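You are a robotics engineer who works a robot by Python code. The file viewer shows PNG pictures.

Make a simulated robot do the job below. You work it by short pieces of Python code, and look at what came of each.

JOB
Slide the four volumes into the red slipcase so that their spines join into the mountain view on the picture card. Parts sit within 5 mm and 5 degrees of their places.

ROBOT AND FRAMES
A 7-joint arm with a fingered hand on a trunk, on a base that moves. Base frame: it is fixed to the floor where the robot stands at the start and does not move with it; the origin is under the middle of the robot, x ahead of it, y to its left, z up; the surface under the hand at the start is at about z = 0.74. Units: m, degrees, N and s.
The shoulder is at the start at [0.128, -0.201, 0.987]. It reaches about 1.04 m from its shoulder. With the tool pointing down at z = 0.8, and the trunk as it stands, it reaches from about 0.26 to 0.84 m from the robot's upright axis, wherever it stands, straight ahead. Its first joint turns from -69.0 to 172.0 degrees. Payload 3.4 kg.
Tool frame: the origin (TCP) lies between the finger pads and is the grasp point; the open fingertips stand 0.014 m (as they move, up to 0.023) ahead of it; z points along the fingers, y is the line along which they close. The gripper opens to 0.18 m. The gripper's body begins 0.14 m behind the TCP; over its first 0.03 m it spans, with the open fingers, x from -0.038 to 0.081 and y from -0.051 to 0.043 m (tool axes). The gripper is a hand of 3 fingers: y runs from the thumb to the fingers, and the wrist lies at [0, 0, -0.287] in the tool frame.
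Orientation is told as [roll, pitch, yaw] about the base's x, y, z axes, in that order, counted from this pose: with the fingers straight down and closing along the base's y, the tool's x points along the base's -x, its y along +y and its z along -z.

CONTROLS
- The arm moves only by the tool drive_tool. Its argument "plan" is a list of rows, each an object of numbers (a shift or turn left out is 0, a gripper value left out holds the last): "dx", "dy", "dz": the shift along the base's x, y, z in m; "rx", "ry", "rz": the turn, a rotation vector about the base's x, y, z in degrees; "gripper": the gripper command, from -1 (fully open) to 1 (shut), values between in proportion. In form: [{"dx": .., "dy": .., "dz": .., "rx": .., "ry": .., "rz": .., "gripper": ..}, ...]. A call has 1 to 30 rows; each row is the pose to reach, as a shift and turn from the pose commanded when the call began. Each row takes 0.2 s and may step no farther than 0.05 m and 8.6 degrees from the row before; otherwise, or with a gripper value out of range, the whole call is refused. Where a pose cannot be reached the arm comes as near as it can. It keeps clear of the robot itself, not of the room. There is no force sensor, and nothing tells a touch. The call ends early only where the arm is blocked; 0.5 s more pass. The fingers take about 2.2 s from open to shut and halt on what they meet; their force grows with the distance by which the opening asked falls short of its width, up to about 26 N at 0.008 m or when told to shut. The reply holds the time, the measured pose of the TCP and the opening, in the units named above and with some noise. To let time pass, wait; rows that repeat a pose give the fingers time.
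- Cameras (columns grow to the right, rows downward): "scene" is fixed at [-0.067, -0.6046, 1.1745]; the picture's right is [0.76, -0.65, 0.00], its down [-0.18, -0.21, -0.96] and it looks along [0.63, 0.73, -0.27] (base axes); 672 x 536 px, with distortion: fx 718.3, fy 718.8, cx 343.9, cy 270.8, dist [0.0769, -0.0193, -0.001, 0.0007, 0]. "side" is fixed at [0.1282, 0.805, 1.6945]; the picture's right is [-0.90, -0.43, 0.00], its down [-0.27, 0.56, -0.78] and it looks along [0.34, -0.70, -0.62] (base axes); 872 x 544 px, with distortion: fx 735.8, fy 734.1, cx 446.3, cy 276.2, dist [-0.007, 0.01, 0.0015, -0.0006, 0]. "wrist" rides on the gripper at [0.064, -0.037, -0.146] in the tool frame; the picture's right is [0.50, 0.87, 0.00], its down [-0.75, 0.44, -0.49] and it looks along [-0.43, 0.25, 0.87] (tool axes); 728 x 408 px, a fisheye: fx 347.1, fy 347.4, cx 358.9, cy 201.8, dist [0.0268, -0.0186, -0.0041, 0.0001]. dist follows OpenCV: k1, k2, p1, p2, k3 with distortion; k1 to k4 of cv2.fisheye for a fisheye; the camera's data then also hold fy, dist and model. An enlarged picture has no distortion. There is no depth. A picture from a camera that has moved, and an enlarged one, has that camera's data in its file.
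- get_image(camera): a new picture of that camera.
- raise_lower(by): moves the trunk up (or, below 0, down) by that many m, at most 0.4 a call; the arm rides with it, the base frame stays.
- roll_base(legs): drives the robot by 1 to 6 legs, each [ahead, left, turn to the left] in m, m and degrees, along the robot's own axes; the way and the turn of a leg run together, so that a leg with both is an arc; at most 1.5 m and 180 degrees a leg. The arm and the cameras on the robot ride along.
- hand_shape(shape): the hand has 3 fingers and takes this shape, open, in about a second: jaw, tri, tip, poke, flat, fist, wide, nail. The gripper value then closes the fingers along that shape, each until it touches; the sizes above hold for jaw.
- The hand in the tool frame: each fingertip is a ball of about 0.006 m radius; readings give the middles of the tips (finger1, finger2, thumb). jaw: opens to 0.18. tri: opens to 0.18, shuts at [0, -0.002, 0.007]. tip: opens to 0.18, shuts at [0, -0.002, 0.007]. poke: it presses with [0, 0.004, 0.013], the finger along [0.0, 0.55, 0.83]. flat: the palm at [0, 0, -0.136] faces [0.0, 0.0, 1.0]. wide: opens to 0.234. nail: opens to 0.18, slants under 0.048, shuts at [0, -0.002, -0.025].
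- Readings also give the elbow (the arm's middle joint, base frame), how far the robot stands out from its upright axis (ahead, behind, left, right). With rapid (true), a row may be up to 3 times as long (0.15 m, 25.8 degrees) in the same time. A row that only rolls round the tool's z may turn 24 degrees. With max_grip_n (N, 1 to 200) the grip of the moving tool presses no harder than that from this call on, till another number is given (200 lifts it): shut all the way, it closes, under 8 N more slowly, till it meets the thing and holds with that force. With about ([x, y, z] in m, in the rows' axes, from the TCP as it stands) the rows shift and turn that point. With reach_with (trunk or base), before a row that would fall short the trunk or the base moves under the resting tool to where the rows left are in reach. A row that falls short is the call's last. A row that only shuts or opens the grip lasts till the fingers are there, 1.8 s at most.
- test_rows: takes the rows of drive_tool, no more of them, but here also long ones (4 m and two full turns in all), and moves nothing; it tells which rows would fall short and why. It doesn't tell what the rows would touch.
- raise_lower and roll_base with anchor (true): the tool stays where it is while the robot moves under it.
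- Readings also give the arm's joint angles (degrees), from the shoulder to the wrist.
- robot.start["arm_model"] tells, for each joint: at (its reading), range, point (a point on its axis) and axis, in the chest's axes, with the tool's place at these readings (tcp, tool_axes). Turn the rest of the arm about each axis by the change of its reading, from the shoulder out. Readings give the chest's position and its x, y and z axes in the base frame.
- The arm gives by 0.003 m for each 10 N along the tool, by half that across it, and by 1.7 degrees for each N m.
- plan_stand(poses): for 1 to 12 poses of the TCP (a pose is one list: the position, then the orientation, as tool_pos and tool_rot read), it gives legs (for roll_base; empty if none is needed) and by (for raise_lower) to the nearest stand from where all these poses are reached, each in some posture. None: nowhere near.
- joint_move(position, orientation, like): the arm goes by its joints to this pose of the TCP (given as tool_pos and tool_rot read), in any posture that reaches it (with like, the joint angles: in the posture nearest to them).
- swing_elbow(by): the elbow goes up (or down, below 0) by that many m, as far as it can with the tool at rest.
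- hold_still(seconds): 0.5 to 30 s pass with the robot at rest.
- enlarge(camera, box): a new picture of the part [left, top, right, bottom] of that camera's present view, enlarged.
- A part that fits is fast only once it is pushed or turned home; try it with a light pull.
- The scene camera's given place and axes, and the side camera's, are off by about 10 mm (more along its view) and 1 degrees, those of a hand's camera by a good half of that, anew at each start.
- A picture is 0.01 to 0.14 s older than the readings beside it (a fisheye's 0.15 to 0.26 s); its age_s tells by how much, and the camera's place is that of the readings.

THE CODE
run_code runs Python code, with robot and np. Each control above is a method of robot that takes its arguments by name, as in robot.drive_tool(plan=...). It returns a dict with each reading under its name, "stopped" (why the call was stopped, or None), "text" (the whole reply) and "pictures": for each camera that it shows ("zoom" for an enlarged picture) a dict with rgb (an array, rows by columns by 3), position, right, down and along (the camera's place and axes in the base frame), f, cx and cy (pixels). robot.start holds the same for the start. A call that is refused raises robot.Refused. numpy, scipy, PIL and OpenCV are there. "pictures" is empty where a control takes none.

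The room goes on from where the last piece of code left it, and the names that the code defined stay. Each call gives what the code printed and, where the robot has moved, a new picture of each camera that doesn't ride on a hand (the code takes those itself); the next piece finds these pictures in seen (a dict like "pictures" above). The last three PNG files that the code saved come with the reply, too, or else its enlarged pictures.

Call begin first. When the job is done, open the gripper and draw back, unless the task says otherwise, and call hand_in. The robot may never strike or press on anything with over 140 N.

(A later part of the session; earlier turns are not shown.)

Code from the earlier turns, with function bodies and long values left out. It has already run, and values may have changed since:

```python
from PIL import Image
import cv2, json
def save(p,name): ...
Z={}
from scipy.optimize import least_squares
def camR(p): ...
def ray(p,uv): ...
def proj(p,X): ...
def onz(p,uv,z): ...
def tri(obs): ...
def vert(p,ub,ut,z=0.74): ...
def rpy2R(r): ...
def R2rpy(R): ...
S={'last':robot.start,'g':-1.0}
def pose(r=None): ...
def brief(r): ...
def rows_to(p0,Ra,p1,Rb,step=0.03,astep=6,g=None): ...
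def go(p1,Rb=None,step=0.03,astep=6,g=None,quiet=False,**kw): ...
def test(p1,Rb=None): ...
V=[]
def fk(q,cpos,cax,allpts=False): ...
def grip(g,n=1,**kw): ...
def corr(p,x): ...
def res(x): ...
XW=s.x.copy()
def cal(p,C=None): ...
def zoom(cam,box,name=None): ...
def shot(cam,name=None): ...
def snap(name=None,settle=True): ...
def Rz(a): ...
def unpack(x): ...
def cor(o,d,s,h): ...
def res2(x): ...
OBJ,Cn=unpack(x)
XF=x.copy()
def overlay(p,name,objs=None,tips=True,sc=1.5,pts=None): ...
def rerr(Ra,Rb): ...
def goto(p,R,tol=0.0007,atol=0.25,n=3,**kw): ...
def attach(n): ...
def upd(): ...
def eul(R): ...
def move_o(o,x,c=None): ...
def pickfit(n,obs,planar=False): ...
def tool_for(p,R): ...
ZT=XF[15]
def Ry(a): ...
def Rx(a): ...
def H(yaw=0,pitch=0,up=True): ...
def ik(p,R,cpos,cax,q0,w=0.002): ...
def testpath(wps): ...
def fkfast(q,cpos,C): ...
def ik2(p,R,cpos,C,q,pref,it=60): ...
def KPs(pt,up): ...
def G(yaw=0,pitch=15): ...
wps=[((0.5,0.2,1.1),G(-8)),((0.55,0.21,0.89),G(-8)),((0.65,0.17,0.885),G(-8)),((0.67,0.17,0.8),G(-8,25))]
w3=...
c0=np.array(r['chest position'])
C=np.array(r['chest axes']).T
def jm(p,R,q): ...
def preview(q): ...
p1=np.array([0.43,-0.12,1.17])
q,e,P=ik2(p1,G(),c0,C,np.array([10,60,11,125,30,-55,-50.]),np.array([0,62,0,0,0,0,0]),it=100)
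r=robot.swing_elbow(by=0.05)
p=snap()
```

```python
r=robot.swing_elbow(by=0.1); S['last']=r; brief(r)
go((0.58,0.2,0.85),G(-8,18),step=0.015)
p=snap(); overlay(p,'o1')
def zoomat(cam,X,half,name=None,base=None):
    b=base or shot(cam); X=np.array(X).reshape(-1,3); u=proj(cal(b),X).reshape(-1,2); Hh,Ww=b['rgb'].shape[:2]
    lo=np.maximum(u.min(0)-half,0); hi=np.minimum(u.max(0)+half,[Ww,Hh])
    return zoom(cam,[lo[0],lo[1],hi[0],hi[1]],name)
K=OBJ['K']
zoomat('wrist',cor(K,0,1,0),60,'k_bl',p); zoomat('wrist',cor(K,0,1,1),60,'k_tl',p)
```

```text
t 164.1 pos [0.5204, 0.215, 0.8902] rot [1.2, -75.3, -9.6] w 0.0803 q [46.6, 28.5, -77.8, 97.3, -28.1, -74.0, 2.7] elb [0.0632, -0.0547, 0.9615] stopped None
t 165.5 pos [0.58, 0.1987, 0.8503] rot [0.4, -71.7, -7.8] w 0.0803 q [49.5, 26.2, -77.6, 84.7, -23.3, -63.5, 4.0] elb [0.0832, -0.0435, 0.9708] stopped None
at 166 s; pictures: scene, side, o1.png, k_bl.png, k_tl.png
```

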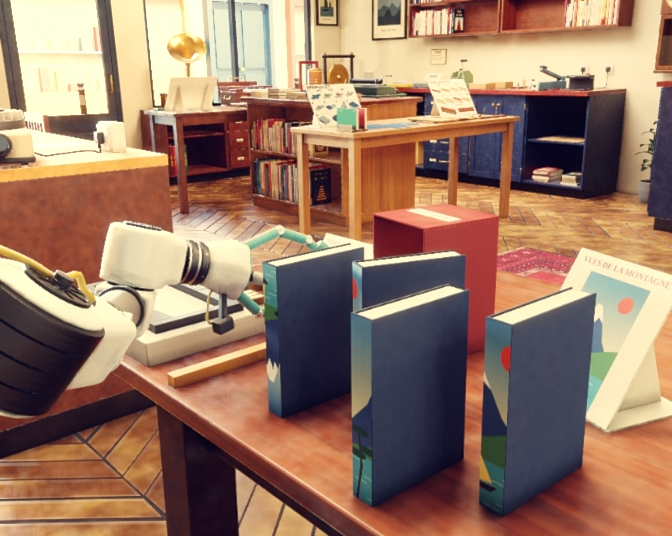

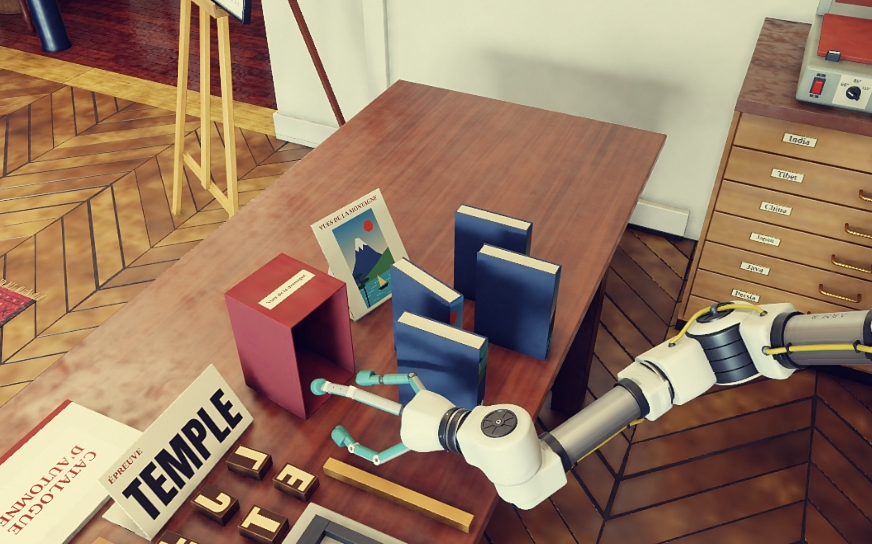

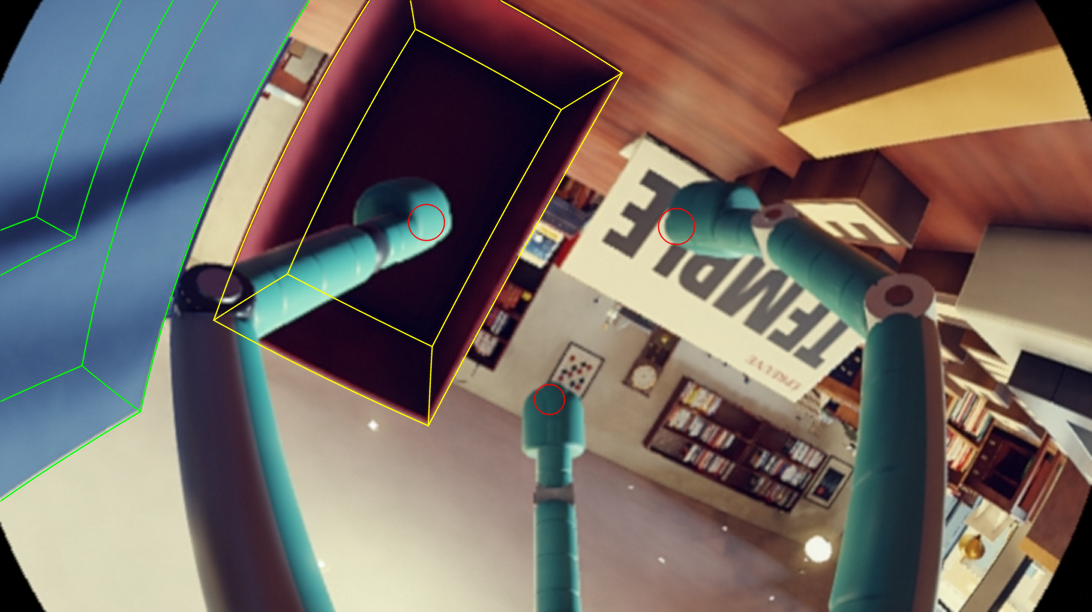

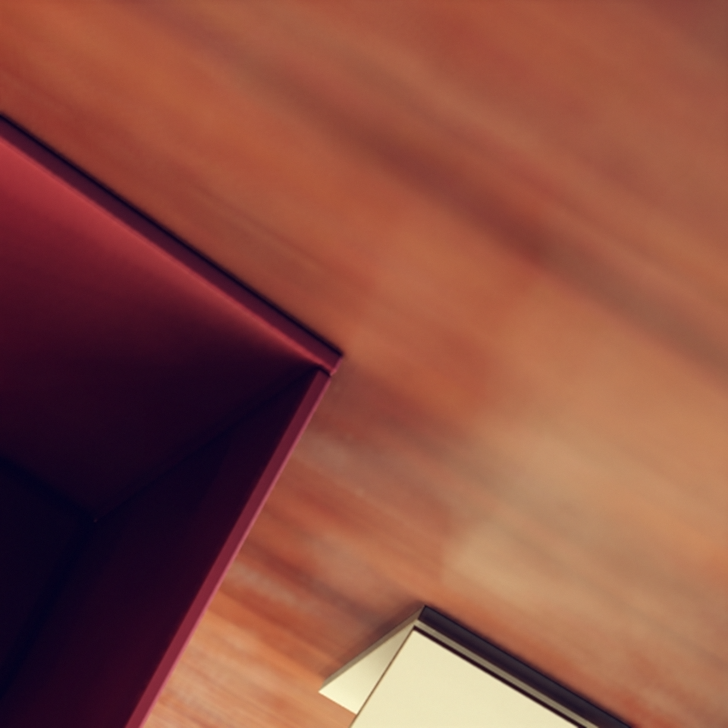

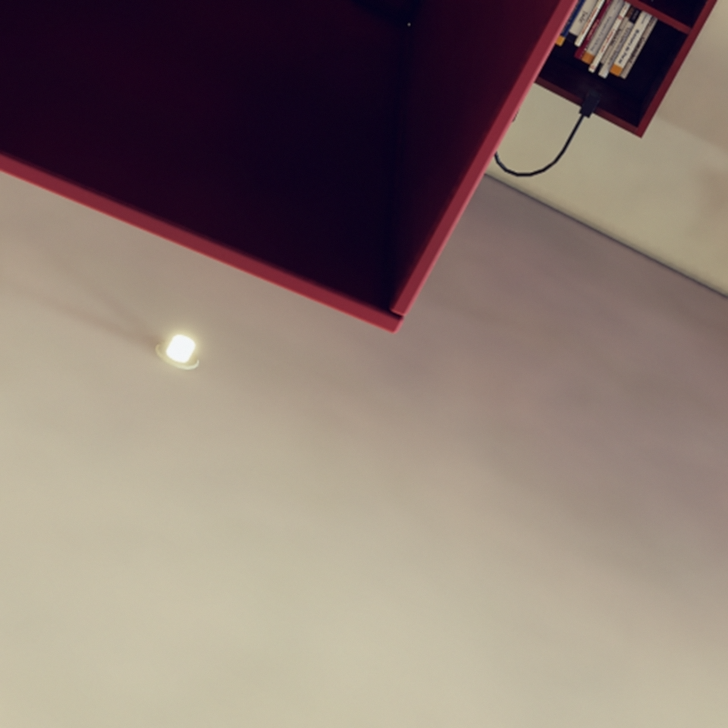

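```python
from scipy.ndimage import map_coordinates, gaussian_filter
def onplane(p,uv,o,d=0):
    c=cal(p); v=ray(c,uv); n=o['R'][:,0]; t=((o['p']+n*d-c['position'])@n)/(v@n); return o['R'].T@(c['position']+t*v-o['p'])
print(onplane(Z['k_bl'],(344,354),K),onplane(Z['k_bl'],(317,367),K),onplane(Z['k_tl'],(397,333),K),onplane(Z['k_tl'],(393,312),K))
PAR=dict(c=0.0022,sp=0.0025,ins=0.003,t=0.0025)
def parts(n,o):
    D,T,Hh=o['dim']; h=T/2
    if n=='K':
        t=PAR['t']; return [((0,h-t,0),(D,h,Hh)),((0,-h,0),(D,-h+t,Hh)),((0,-h,0),(D,h,t)),((0,-h,Hh-t),(D,h,Hh)),((D-t,-h,0),(D,h,Hh))]
    c,sp,i=PAR['c'],PAR['sp'],PAR['ins']
    return [((0,h-c,0),(D,h,Hh)),((0,-h,0),(D,-h+c,Hh)),((0,-h,0),(sp,h,Hh)),((sp,-h+c,i),(D-i,h-c,Hh-i))]
def edges(n,o):
    D,T,Hh=o['dim']; h=T/2; E=[]
    for s in (1,-1):
        E+=[((0,s*h,0),(0,s*h,Hh)),((D,s*h,0),(D,s*h,Hh))]
        for z in (0,Hh): E+=[((0,s*h,z),(D,s*h,z))]
    for z in (0,Hh): E+=[((0,h,z),(0,-h,z))]
    if n=='K':
        t=PAR['t']
        for z in (0,Hh): E+=[((D,h,z),(D,-h,z))]
        for s in (1,-1): E+=[((0,s*(h-t),t),(0,s*(h-t),Hh-t))]
        for z in (t,Hh-t): E+=[((0,h-t,z),(0,-h+t,z))]
    else:
        c,sp,i=PAR['c'],PAR['sp'],PAR['ins']; g=h-c
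        for s in (1,-1):
            E+=[((D,s*g,0),(D,s*g,Hh)),((D-i,s*g,i),(D-i,s*g,Hh-i))]
            for z,zi in ((0,i),(Hh,Hh-i)): E+=[((sp,s*g,z),(D,s*g,z)),((sp,s*g,zi),(D-i,s*g,zi))]
        for z,zi in ((0,i),(Hh,Hh-i)): E+=[((sp,g,z),(sp,-g,z)),((sp,g,zi),(sp,-g,zi)),((D-i,g,zi),(D-i,-g,zi))]
    return np.array(E,float)
def capsules(p):
    if 'tips' not in p: return []
    tp,tR=p['tool']; out=[]
    for t,a in zip(p['tips'],(30,150,-90)):
        u=np.array([np.cos(np.radians(a)),np.sin(np.radians(a)),0]); t=np.array(t); r=t@u
        ch=[u*0.028+[0,0,-0.136],u*(0.046+0.42*r)+[0,0,-0.066],t+u*(0.022-0.16*r)+[0,0,-0.03],t+u*0.005]
        for k,rad in enumerate((0.013,0.012,0.016)): out.append((tp+tR@ch[k],tp+tR@ch[k+1],rad))
    if p['cam']!='wrist':
        out.append((tp+tR@[0,0,-0.16],tp+tR@[0,0,-0.3],0.06)); out.append((tp+tR@[0,0,-0.15],tp+tR@[0.07,-0.04,-0.15],0.022))
    return out
def visible(X,cpos,objs,caps):
    d=cpos-X; L=np.linalg.norm(d,axis=1); d=d/L[:,None]; ok=X[:,2]>ZT-0.004
    for n,o in objs.items():
        Xl=(X-o['p'])@o['R']; dl=d@o['R']; dl=np.where(np.abs(dl)<1e-9,1e-9,dl)
        for lo,hi in parts(n,o):
            a=(np.array(lo)+5e-5-Xl)/dl; b=(np.array(hi)-5e-5-Xl)/dl
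            t0=np.minimum(a,b).max(1); t1=np.maximum(a,b).min(1); ok&=~((t1>np.maximum(t0,0))&(t0<L))
    for a,b,rad in caps:
        for s in np.linspace(0,1,9):
            w=a+(b-a)*s-X; t=np.clip((w*d).sum(1),0,L); ok&=~((np.linalg.norm(w-d*t[:,None],axis=1)<rad)&(t<L-0.01))
    return ok
def prep(p):
    if 'lab' not in p:
        im=np.sqrt(np.asarray(p['rgb']).astype(np.float32)/255)*255; p['lab']=gaussian_filter(im,(0.8,0.8,0))
    return p['lab']
def samples(n,o,p,c,objs,ds=0.004):
    E=edges(n,o); idx=[];ss=[]
    for i,(a,b) in enumerate(E):
        m=max(4,int(np.linalg.norm(b-a)/ds)); s=np.linspace(0.06,0.94,m); idx+=[i]*m; ss+=list(s)
    idx=np.array(idx); ss=np.array(ss); Xl=E[idx,0]+(E[idx,1]-E[idx,0])*ss[:,None]; X=Xl@o['R'].T+o['p']
    tn=(E[idx,1]-E[idx,0]); tn=tn/np.linalg.norm(tn,axis=1,keepdims=True)@o['R'].T
    ok=((X-c['position'])@c['along']>0.03)&visible(X,c['position'],objs,capsules(p))
    u=proj(c,X); Hh,Ww=p['rgb'].shape[:2]; ok&=(u[:,0]>6)&(u[:,0]<Ww-7)&(u[:,1]>6)&(u[:,1]<Hh-7)
    if p.get('model')=='fisheye': ok&=np.hypot(u[:,0]-p['cx'],u[:,1]-p['cy'])<340
    t=proj(c,X+tn*1e-4)-u; t/=np.linalg.norm(t,axis=1,keepdims=True)+1e-12
    mm=np.linalg.norm(X-c['position'],axis=1)/p['f']*1000
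    return idx[ok],ss[ok],u[ok],t[ok],mm[ok]
def search(p,u,t,wpx):
    im=prep(p); nrm=np.c_[-t[:,1],t[:,0]]; W=float(np.max(wpx))+1.5; k=np.arange(-W,W+0.01,0.5)
    prof=0
    for a in (-3,-1.5,0,1.5,3):
        q=u[:,None,:]+nrm[:,None,:]*k[None,:,None]+t[:,None,:]*a
        prof=prof+np.stack([map_coordinates(im[...,ch],[q[...,1],q[...,0]],order=1,mode='nearest') for ch in range(3)],-1)/5
    g=np.linalg.norm(prof[:,2:]-prof[:,:-2],axis=2); k=k[1:-1]
    pk=np.zeros_like(g,bool); pk[:,1:-1]=(g[:,1:-1]>=g[:,:-2])&(g[:,1:-1]>g[:,2:])
    sc=np.where(pk&(np.abs(k)[None]<=wpx[:,None]),np.minimum(g,14)*np.exp(-0.5*(k[None]/(0.6*wpx[:,None]))**2),0)
    j=np.clip(sc.argmax(1),1,g.shape[1]-2); r=np.arange(len(u)); g0=g[r,j]; den=g[r,j-1]-2*g0+g[r,j+1]
    off=k[j]+0.25*(g[r,j-1]-g[r,j+1])/np.where(np.abs(den)>1e-6,den,-1)
    ok=(sc.max(1)>0)&(g0>3.5)
    return u+nrm*off[:,None],nrm,ok,np.clip(g0/12,0.3,1)
def match(n,o,p,c,objs,wmm):
    idx,ss,u,t,mm=samples(n,o,p,c,objs)
    if len(u)<3: return None
    q,nrm,ok,w=search(p,u,t,np.clip(wmm/mm,1.5,40))
    if ok.sum()<3: return None
    return idx[ok],ss[ok],q[ok],nrm[ok],(w*mm/np.hypot(0.25,0.5*mm))[ok],mm[ok]
def eres(n,o,c,m,mmout=False):
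    idx,ss,q,nrm,w,mm=m; E=edges(n,o); X=(E[idx,0]+(E[idx,1]-E[idx,0])*ss[:,None])@o['R'].T+o['p']
    return ((proj(c,X)-q)*nrm).sum(1)*(mm if mmout else w)
def fit(n,pics,planar=False,wins=(4,3,2,1.2,0.8,0.6),quiet=False):
    cs=[cal(p) for p in pics]; o0=OBJ[n]
    def full(x): return np.array([x[0],x[1],0,0,0,x[2]]) if planar else x
    for wmm in wins:
        o=OBJ[n]; ms=[match(n,o,p,c,OBJ,wmm) for p,c in zip(pics,cs)]
        f=lambda x: np.concatenate([eres(n,move_o(o,full(x)),c,m) for c,m in zip(cs,ms) if m]+[x*30])
        s=least_squares(f,np.zeros(3 if planar else 6),loss='cauchy',f_scale=max(1,wmm),x_scale=0.002); OBJ[n]=move_o(o,full(s.x))
    o=OBJ[n]
    if not quiet: print(n,o['p'],eul(o['R']),'moved',np.round((o['p']-o0['p'])*1e3,1),'n,rms',[(len(m[0]),round(float(np.sqrt(np.mean(eres(n,o,c,m,True)**2))),2)) if m else None for c,m in zip(cs,ms)])
def show(p,name,ns=None,sc=1.3):
    c=cal(p); im=cv2.resize((np.clip(np.asarray(p['rgb'])/255,0,1)**0.7*255).astype(np.uint8),None,fx=sc,fy=sc,interpolation=cv2.INTER_CUBIC)
    for n in (ns or OBJ):
        idx,ss,u,t,mm=samples(n,OBJ[n],p,c,OBJ,ds=0.003)
        for a in u: cv2.circle(im,tuple(np.round(((a+0.5)*sc-0.5)*16).astype(int)),16,(0,255,0) if n!='K' else (255,255,0),-1,cv2.LINE_AA,4)
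    Image.fromarray(im).save(name+'.png')
_zoom,_shot=zoom,shot
def zoom(cam,box,name=None):
    p=_zoom(cam,box,name); p['tips']=S['last']['fingertips']; return p
def shot(cam,name=None):
    p=_shot(cam,name); p['tips']=S['last']['fingertips']; return p
kz=zoomat('wrist',[cor(K,0,s,h) for s in (1,-1) for h in (0,1)],15,None,V[-1]); ks=zoomat('side',[cor(K,d,s,h) for d in (0,1) for s in (1,-1) for h in (0,1)],8)
fit('K',[kz,ks,Z['k_bl'],Z['k_tl'],Z['case']],planar=True)
show(kz,'o1'); show(ks,'o2'); show(Z['k_tl'],'o3',sc=1)
```

```text
[-0.     0.063 -0.002] [-0.      0.0606  0.0014] [0.     0.0636 0.2067] [-0.      0.0616  0.204 ]
K [0.6641 0.1244 0.7415] [ 0.      0.     -8.5668] moved [1.4 0.2 0. ] n,rms [(199, 0.26), (423, 0.47), (38, 0.29), (51, 0.29), (464, 0.52)]
at 166 s; pictures: o1.png, o2.png, o3.png
```

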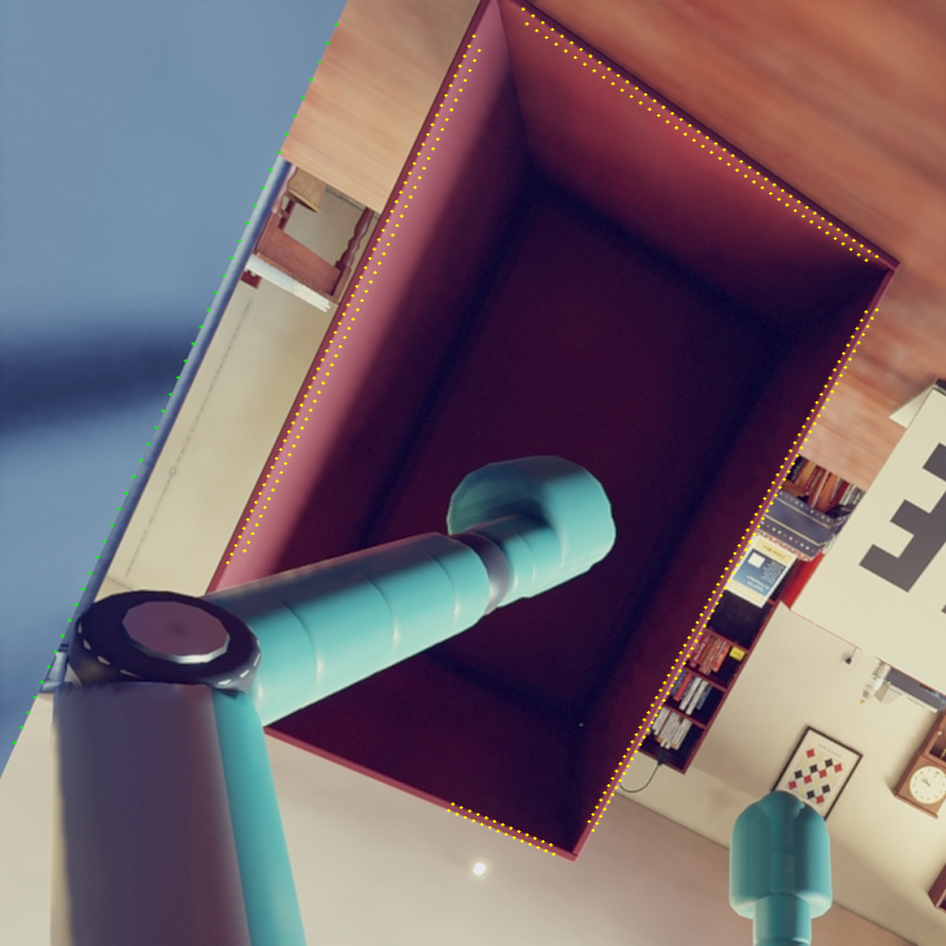

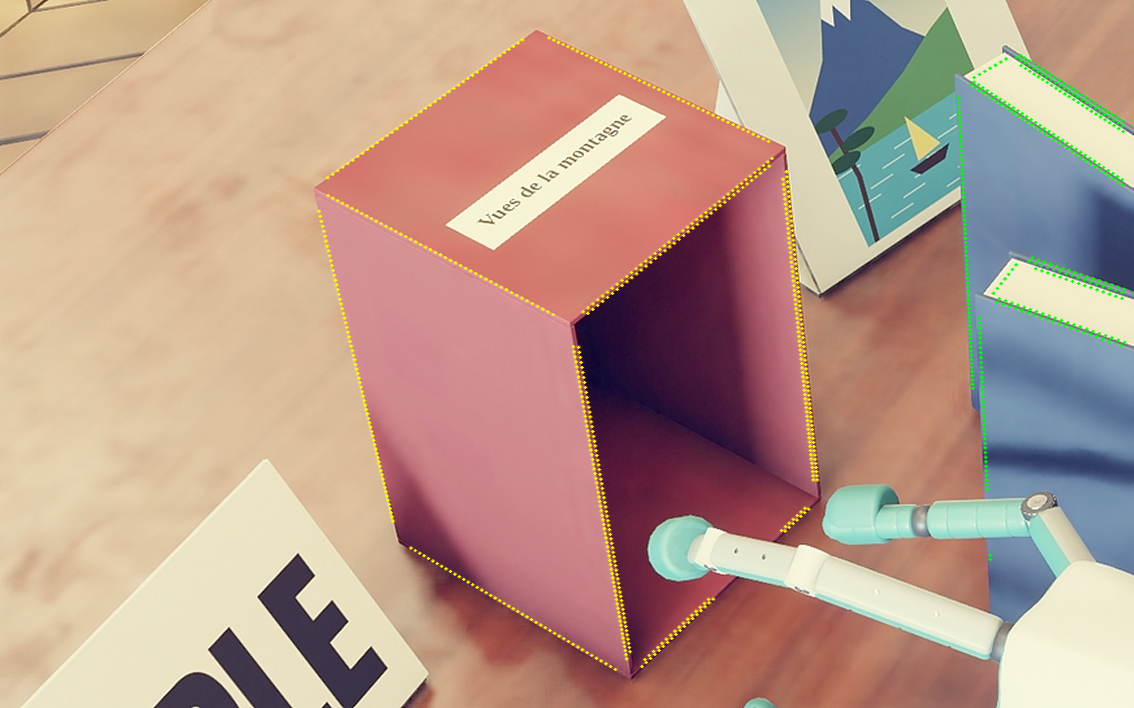

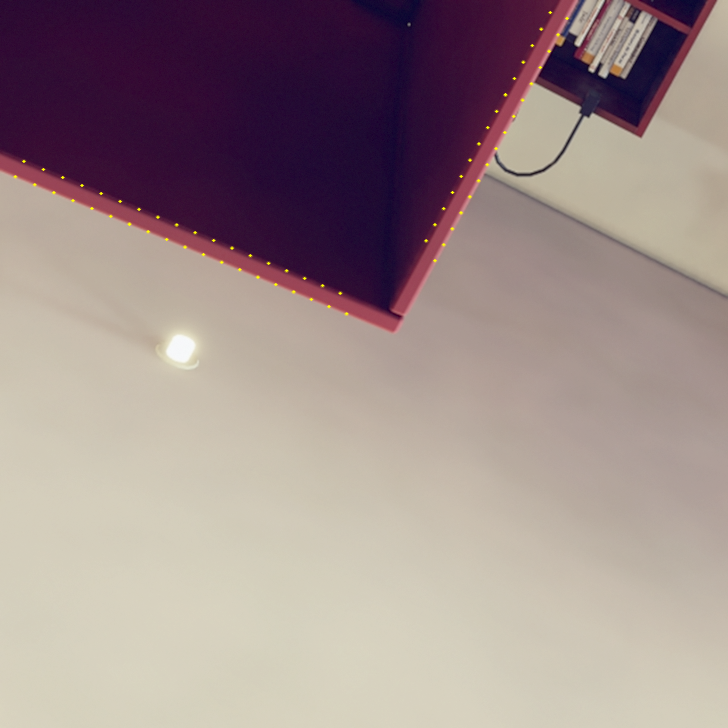

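```python
OPEN=[[0.0834,0.0481,0.0074],[-0.0841,0.0481,0.0075],[0.0005,-0.0963,0.0058]]
old=[Z[k] for k in ['wa','Bsp','sc1','books','case','Dsp','card']]+V[:12]
for p in old:
    if p['cam']=='wrist' or p is Z['sc1']: p['tips']=OPEN
nv=[v for v in V if np.linalg.norm(v['tool'][0]-[0.3103,-0.1207,0.8857])<0.003]+V[-3:]
for v in nv: v.setdefault('tips',S['last']['fingertips'])
new=[kz,ks,Z['k_bl'],Z['k_tl']]+nv
xg=np.r_[XF,0.0022,0.0025,0.002,0.0025]; xg[15]=0.7403; xg[18]=0.2; xg[21]=0.2087; xg[20]=0.1273; xg[16]=0.14
Bnew=OBJ['B']
def setpar(x): PAR.update(c=x[40],sp=x[41],ins=x[42],t=x[43])
for wmm in (1.6,1.2,1.0,0.8,0.7):
    setpar(xg); O,Cc=unpack(xg); ZT=xg[15]; MS=[]
    for p in old+new:
        isold=any(p is a for a in old); objs=dict(O) if isold else dict(O,B=Bnew); c=cal(p,Cc)
        for n in ('ABCDK' if isold else 'ACDK'):
            m=match(n,O[n],p,c,objs,wmm)
            if m: MS.append((p,n,m))
    def fg(x):
        setpar(x); O,Cc=unpack(x); cc={}; out=[]
        for p,n,m in MS:
            if id(p) not in cc: cc[id(p)]=cal(p,Cc)
            out.append(eres(n,O[n],cc[id(p)],m)*(0.5 if p.get('model')=='fisheye' else 1))
        out.append(res2(x[:40])[:-6]*1.0); out.append((x[34:40]-XW)/0.0001)
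        return np.concatenate(out)
    s=least_squares(fg,xg,loss='cauchy',f_scale=1.2,x_scale='jac',max_nfev=12); xg=s.x
    print(wmm,xg[15:22],xg[40:],np.median(np.abs(s.fun)))
x=xg; print(x[:15].reshape(5,3)); print('side',np.degrees(x[22:25]),x[25:28]*1e3,'scene',np.degrees(x[28:31]),x[31:34]*1e3,'wr',np.degrees(x[34:37]),x[37:40]*1e3)
setpar(xg); O,CAL=unpack(xg); ZT=xg[15]; OBJ=dict(O,B=dict(Bnew,p=np.r_[Bnew['p'][:2],ZT],dim=O['A']['dim']))
show(kz,'o1'); show(ks,'o2'); show(Z['wa'],'o3',ns='ACDK')
```

```text
1.6 [0.7397 0.1397 0.0292 0.1994 0.1394 0.1269 0.2083] [0.002  0.0029 0.0016 0.0021] 0.5071318125556474
1.2 [0.7396 0.1395 0.0293 0.1994 0.1393 0.127  0.2084] [0.002  0.0028 0.0017 0.0021] 0.4790962836768343
1.0 [0.7395 0.1395 0.0293 0.1995 0.1393 0.127  0.2084] [0.002  0.0028 0.0018 0.0021] 0.47862852024609565
0.8 [0.7395 0.1395 0.0293 0.1995 0.1393 0.127  0.2084] [0.002  0.0028 0.0018 0.0021] 0.47740465468686566
0.7 [0.7395 0.1395 0.0293 0.1995 0.1393 0.127  0.2084] [0.002  0.0027 0.0018 0.0021] 0.47675051239923194
[[  0.3641  -0.1285  -0.2333]
 [  0.5779  -0.1823 179.8779]
 [  0.4836   0.0117 -19.3281]
 [  0.4067   0.0846  -0.6081]
 [  0.6628   0.1242  -8.7012]]
side [ 0.504  -0.5256  0.223 ] [-4.6805  1.4633  3.7237] scene [ 0.3496  0.4272 -0.6829] [4.6177 4.547  0.5327] wr [-0.8568 -0.6685  0.4377] [-7.2919 -3.5036 -3.8538]
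at 166 s; pictures: o1.png, o2.png, o3.png
```

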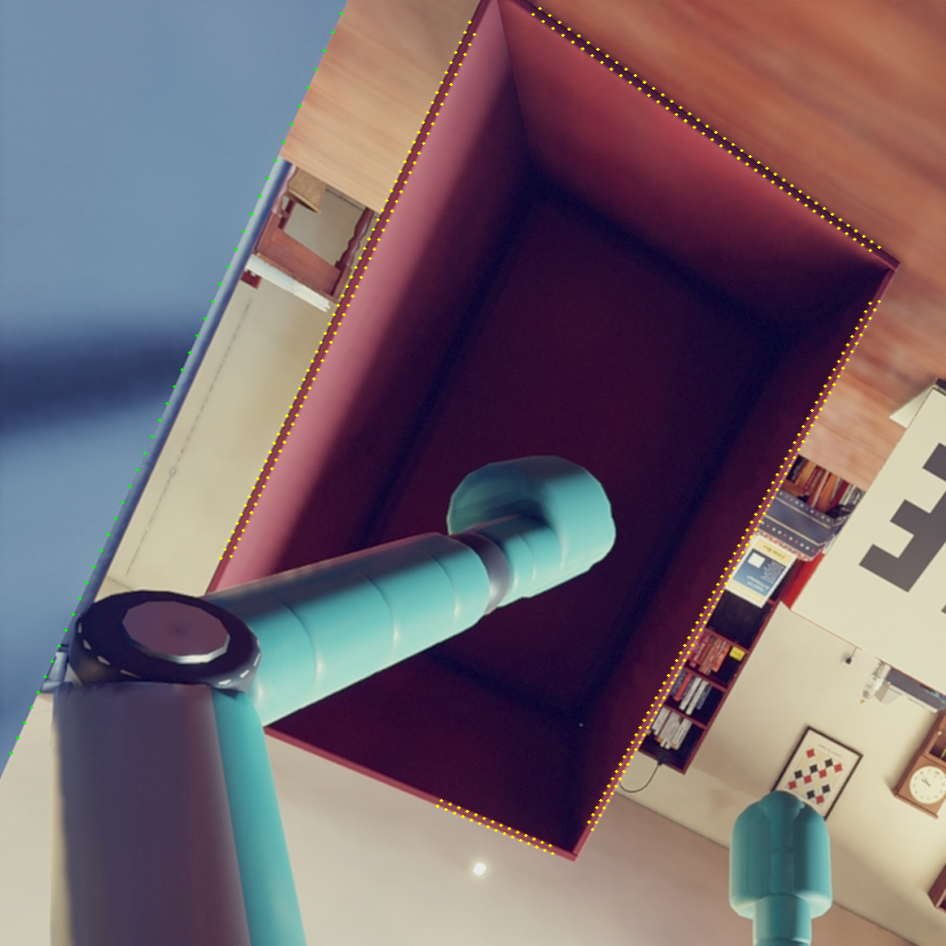

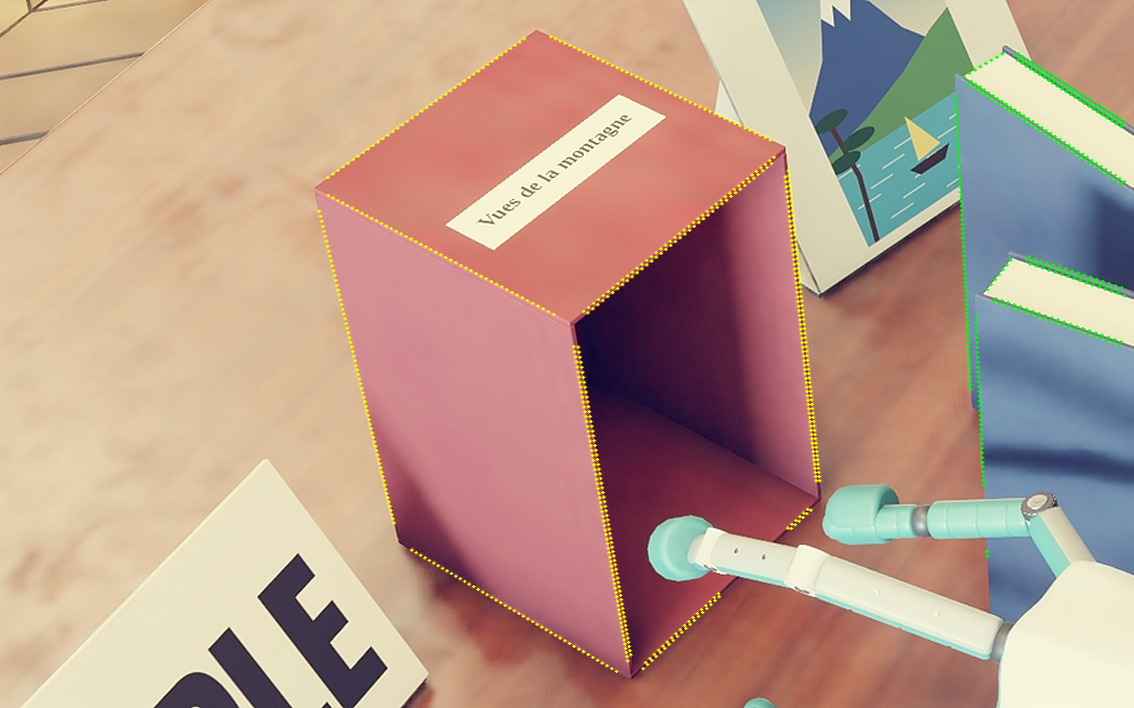

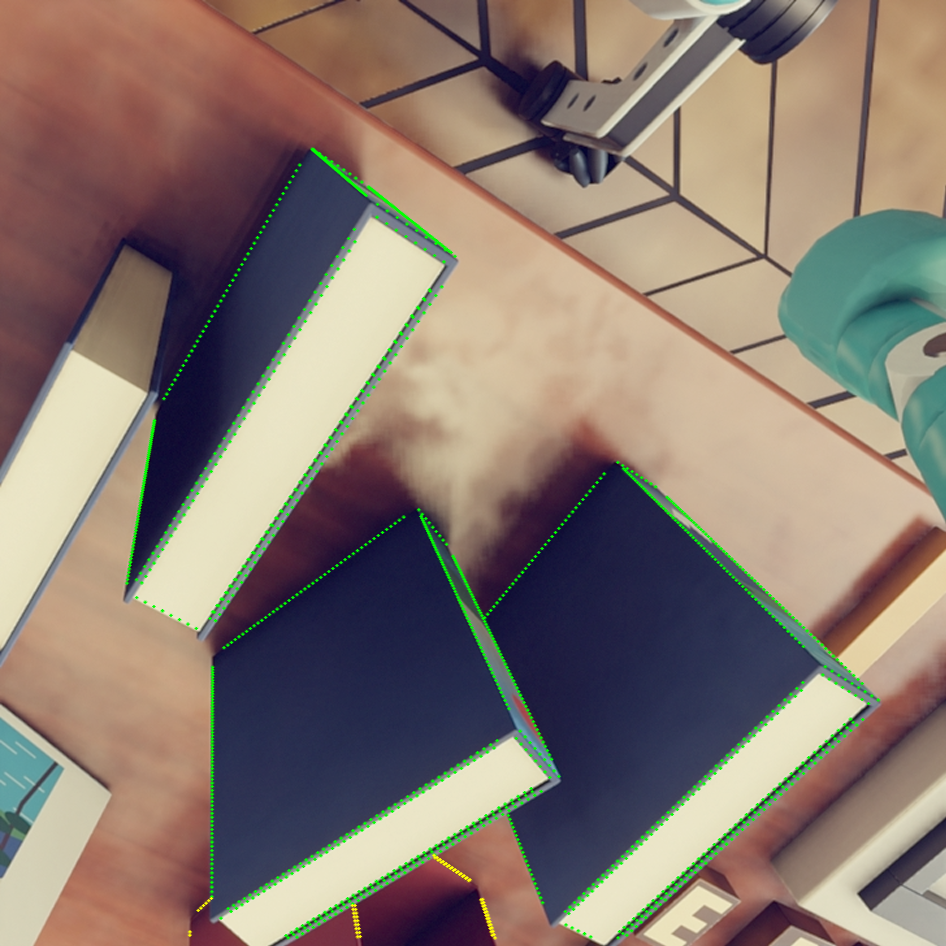

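```python
go((0.52,0.21,0.92),G(-8)); go((0.5,0.2,1.08),G(-8))
go((0.38,-0.05,1.08),G(0,18))
if S['last']['joint angles'][1]>45: r=robot.swing_elbow(by=-0.06); S['last']=r; brief(r)
go((0.31,-0.119,1.03),G(0,18))
print(testpath([((0.31,-0.119,0.875),G(0,18)),((0.43,-0.119,0.875),G(0,18))]))
```

```text
t 167.3 pos [0.5203, 0.2109, 0.9181] rot [-1.6, -74.7, -6.7] w 0.0803 q [48.5, 29.4, -77.1, 100.9, -24.8, -76.3, -0.8] elb [0.0713, -0.0601, 0.9741] stopped None
t 168.9 pos [0.5001, 0.2, 1.0803] rot [0.0, -74.9, -8.4] w 0.0803 q [58.4, 31.1, -69.7, 117.6, -10.9, -90.1, -14.2] elb [0.1051, -0.072, 1.028] stopped None
t 172.5 pos [0.3812, -0.0492, 1.0801] rot [0.5, -72.3, -0.2] w 0.0803 q [37.1, 92.2, -56.2, 138.1, -6.4, -46.3, 5.4] elb [-0.1618, -0.2839, 1.2127] stopped None
t 175.5 pos [0.3812, -0.0488, 1.0802] rot [0.5, -72.3, -0.2] w 0.0803 q [49.9, 94.8, -61.0, 141.7, 1.9, -47.3, 0.8] elb [-0.1657, -0.286, 1.1897] stopped None
t 176.9 pos [0.3104, -0.1192, 1.0285] rot [0.4, -72.0, -0.3] w 0.0803 q [56.5, 112.4, -83.6, 137.3, -31.1, -29.3, 30.0] elb [-0.2642, -0.2656, 1.2491] stopped None
every row is in reach
at 177 s; pictures: scene, side
```

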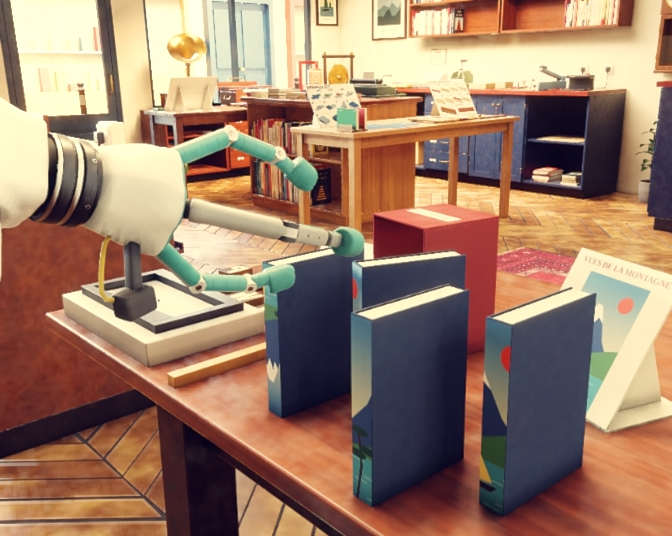

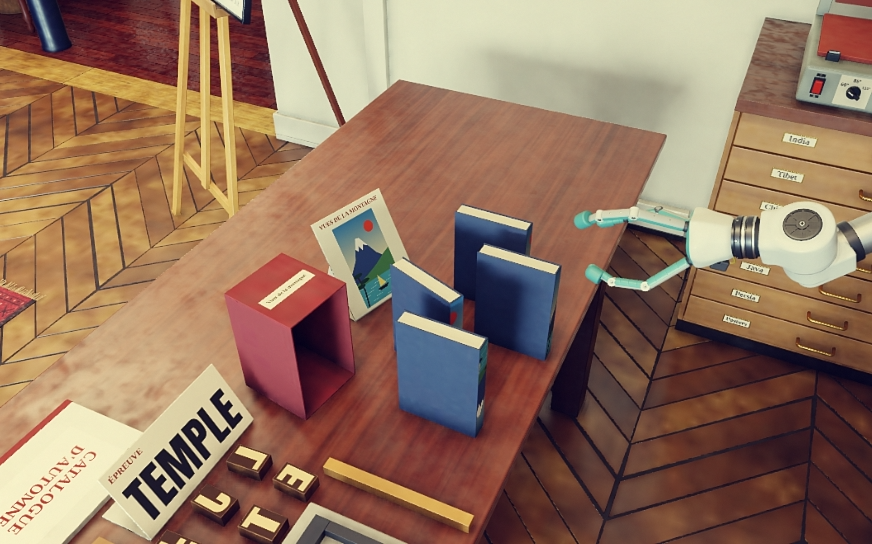

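```python
go((0.36,-0.12,1.12),G(0,18)); go((0.43,-0.12,1.17),G())
r=robot.swing_elbow(by=-0.25); S['last']=r; brief(r)
```

```text
t 178.3 pos [0.3582, -0.1202, 1.1219] rot [0.3, -71.9, -0.3] w 0.0803 q [42.4, 113.6, -54.2, 136.9, -2.4, -27.7, 15.4] elb [-0.2362, -0.2638, 1.2934] stopped None
t 179.4 pos [0.4288, -0.1207, 1.1696] rot [-0.2, -75.0, 0.3] w 0.0803 q [25.3, 104.4, -27.4, 129.4, 13.2, -31.6, 1.2] elb [-0.1721, -0.2776, 1.264] stopped None
t 183.1 pos [0.4315, -0.1209, 1.1706] rot [-0.2, -75.1, 0.3] w 0.0803 q [60.2, 94.7, -53.9, 131.4, 25.2, -39.6, -17.4] elb [-0.1671, -0.2835, 1.1916] stopped None
at 183 s; pictures: scene, side
```

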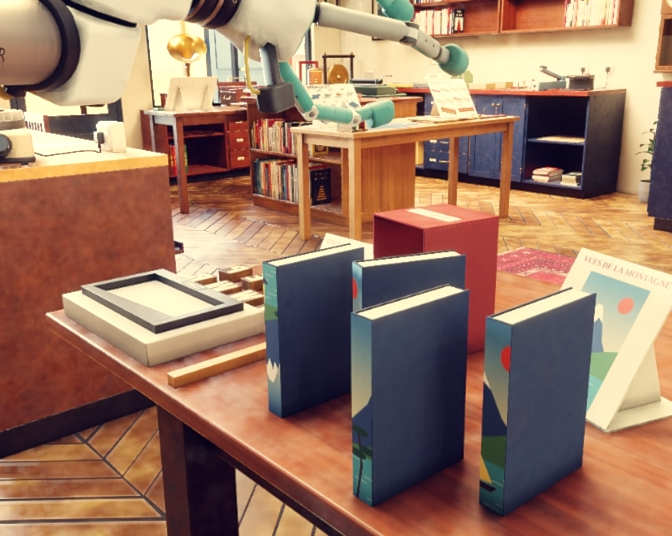

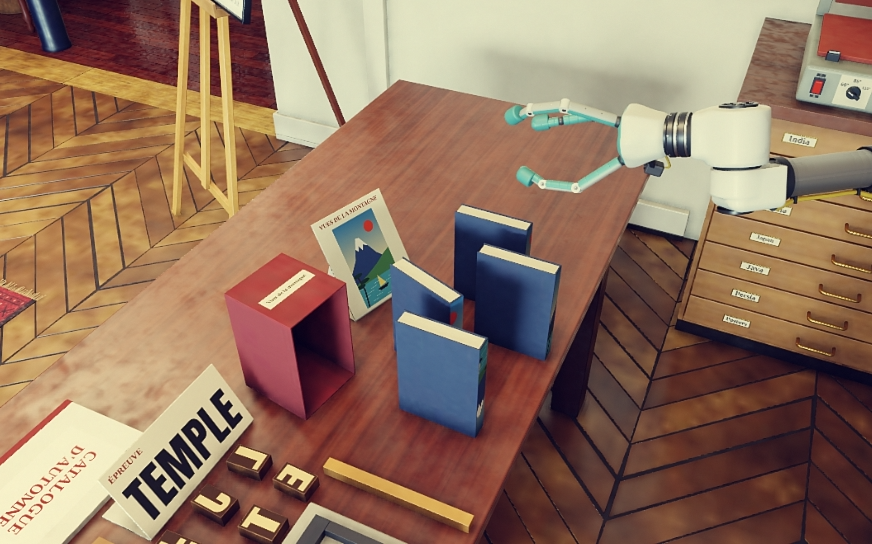

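```python
go((0.55,0.0,1.16),G())
r=robot.swing_elbow(by=-0.2); S['last']=r; brief(r)
```

```text
t 185.5 pos [0.5493, 0.0009, 1.1588] rot [0.2, -74.9, -0.4] w 0.0803 q [67.6, 60.2, -55.1, 119.3, 20.2, -61.7, -27.5] elb [0.0255, -0.2217, 1.088] stopped None
t 187.8 pos [0.5479, 0.0017, 1.1594] rot [0.2, -74.9, -0.4] w 0.0803 q [46.7, 16.7, -6.9, 117.5, 9.8, -81.7, -76.3] elb [0.0985, -0.0051, 0.9152] stopped None
at 188 s; pictures: scene, side
```

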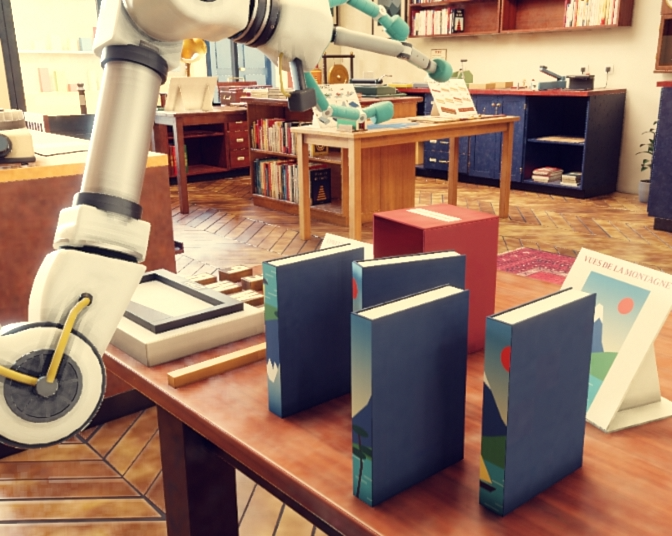

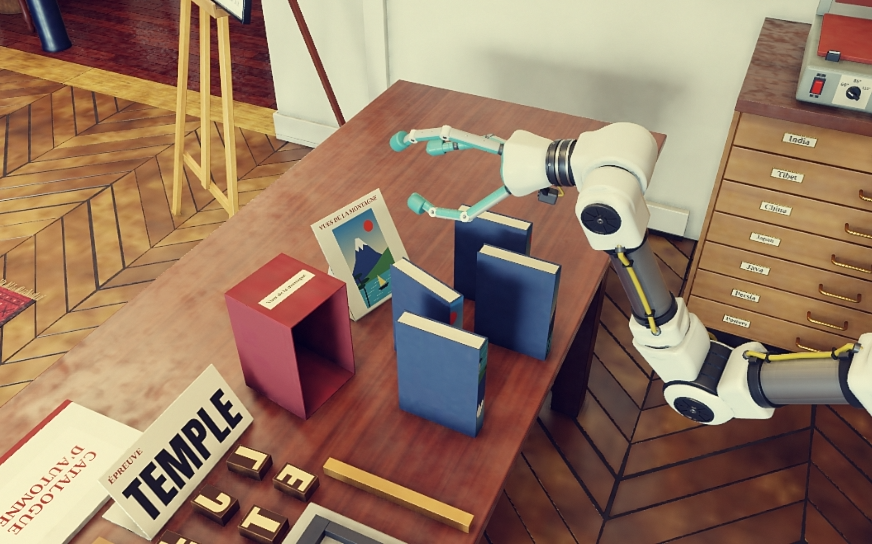

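```python
r=robot.roll_base(legs=[[-0.13,-0.25,0]]); S['last']=r; brief(r); print(r['robot x, y, heading'],r['stands out'])
go((0.31,-0.119,1.06),G(0,18))
go((0.31,-0.119,0.875),G(0,18))
r=robot.swing_elbow(by=0.06); S['last']=r; brief(r)
p=snap(); overlay(p,'o1')
```

```text
t 190.6 pos [0.4212, -0.234, 1.1619] rot [-1.2, -75.0, 1.3] w 0.0803 q [47.0, 16.4, -7.7, 117.6, 9.1, -82.0, -76.0] elb [-0.0307, -0.2515, 0.9179] stopped None
[-0.3467, 0.0552, -0.0] [0.795, 0.277, 0.256, 0.377]
t 193.7 pos [0.31, -0.1229, 1.0613] rot [1.2, -72.2, -1.4] w 0.0803 q [28.3, 8.5, -21.8, 135.3, -11.4, -86.6, -68.3] elb [-0.1267, -0.1932, 0.8338] stopped None
t 195.7 pos [0.3087, -0.1178, 0.8723] rot [0.1, -71.8, 0.0] w 0.0803 q [4.9, 8.8, -20.7, 122.5, -21.6, -53.1, -61.9] elb [-0.2728, -0.1934, 0.7901] stopped None
t 197.2 pos [0.309, -0.1174, 0.8725] rot [0.2, -71.8, 0.0] w 0.0803 q [14.2, 32.7, -39.0, 121.9, -25.5, -59.0, -31.1] elb [-0.2228, -0.3395, 0.8456] stopped None
at 198 s; pictures: scene, side, o1.png
```

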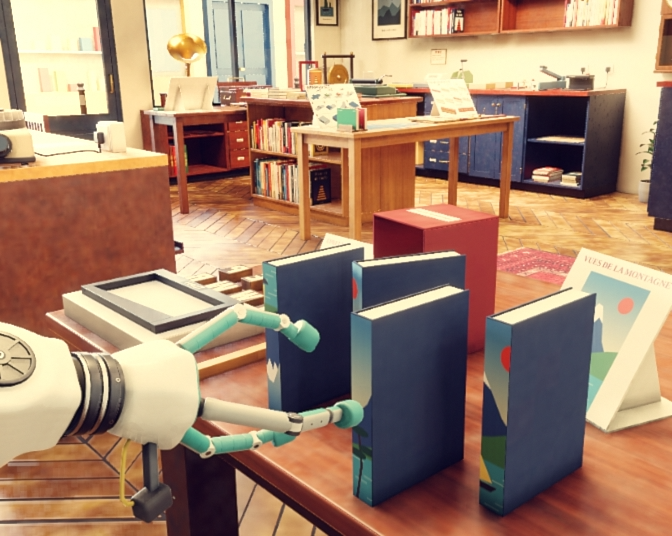

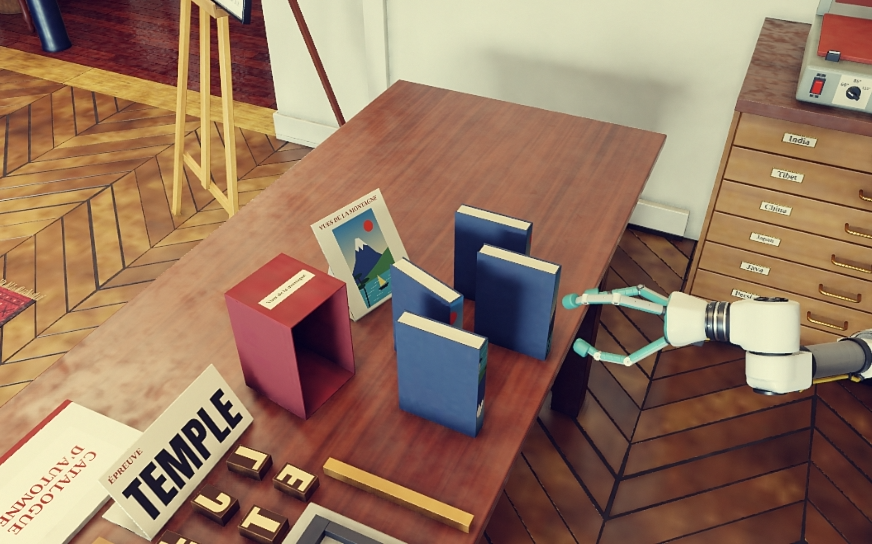

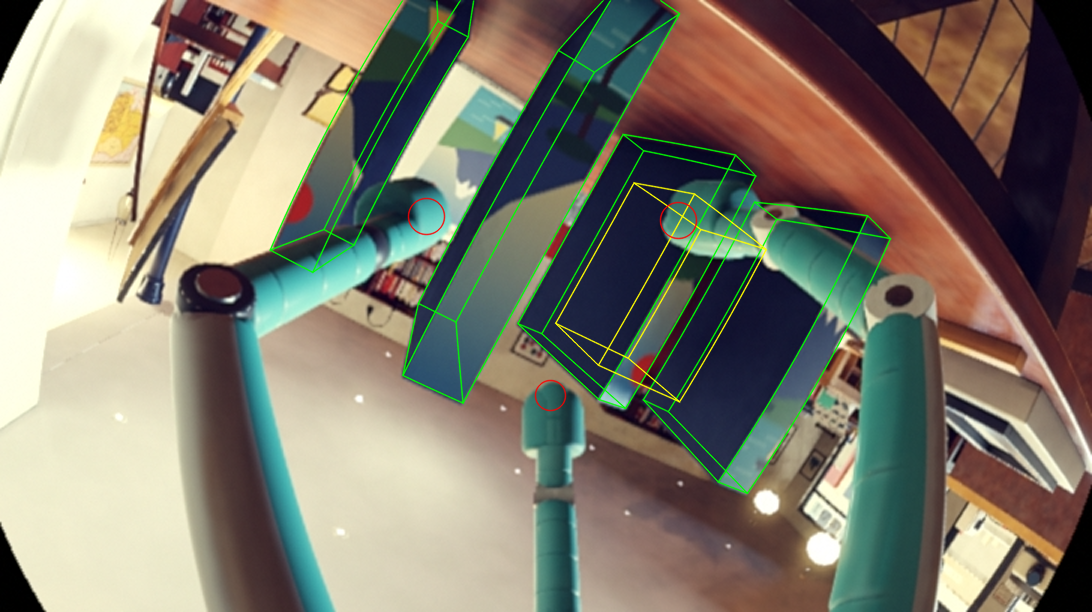

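```python
def grasp_pose(n,pitch=18,h=0.135,d=0.066,up=False,lat=0.0095):
    o=OBJ[n]; yaw=eul(o['R'])[2]; Rr=Rz(yaw)
    return o['p']+Rr@np.array([d,-lat if up else lat,h]),H(yaw,pitch,up),Rr[:,0]
tp,tR,ax=grasp_pose('A')
goto(tp-ax*0.095,tR,atol=0.4)
go(tp-ax*0.01,tR,step=0.015); goto(tp,tR,atol=0.4)
for g in [0.35,0.5,0.56]: grip(g,n=2)
p=snap(); overlay(p,'o1')
```

```text
t 200.9 pos [0.3333, -0.1188, 0.8718] rot [0.8, -71.6, -1.3] w 0.0803 q [17.3, 31.1, -38.9, 118.5, -24.0, -58.8, -31.6] elb [-0.2046, -0.3285, 0.843] stopped None
t 202.7 pos [0.4203, -0.1183, 0.8765] rot [-1.0, -72.2, 0.5] w 0.0803 q [27.7, 27.4, -39.5, 104.7, -19.3, -53.1, -33.5] elb [-0.1413, -0.3047, 0.8594] stopped None
t 205.0 pos [0.4291, -0.1206, 0.8748] rot [-0.2, -72.0, 0.1] w 0.0803 q [28.7, 27.1, -39.5, 102.8, -18.5, -52.0, -33.6] elb [-0.1371, -0.3019, 0.8607] stopped None
g 0.35 w 0.0594 tips [[0.0302, 0.0184, 0.0065], [-0.0305, 0.018, 0.0064], [-0.0003, -0.0365, 0.0074]] pos [0.4294, -0.1209, 0.8753] rot [-0.4, -72.0, 0.2] None
g 0.5 w 0.0454 tips [[0.0248, 0.0154, 0.0067], [-0.0252, 0.0135, 0.0062], [-0.0002, -0.0291, 0.007]] pos [0.4294, -0.1209, 0.8753] rot [-0.4, -72.0, 0.2] None
g 0.56 w 0.0423 tips [[0.0217, 0.0112, 0.006], [-0.0209, 0.0114, 0.0073], [0.0004, -0.0284, 0.0074]] pos [0.4294, -0.1209, 0.8752] rot [-0.3, -72.0, 0.0] None
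at 209 s; pictures: scene, side, o1.png
```

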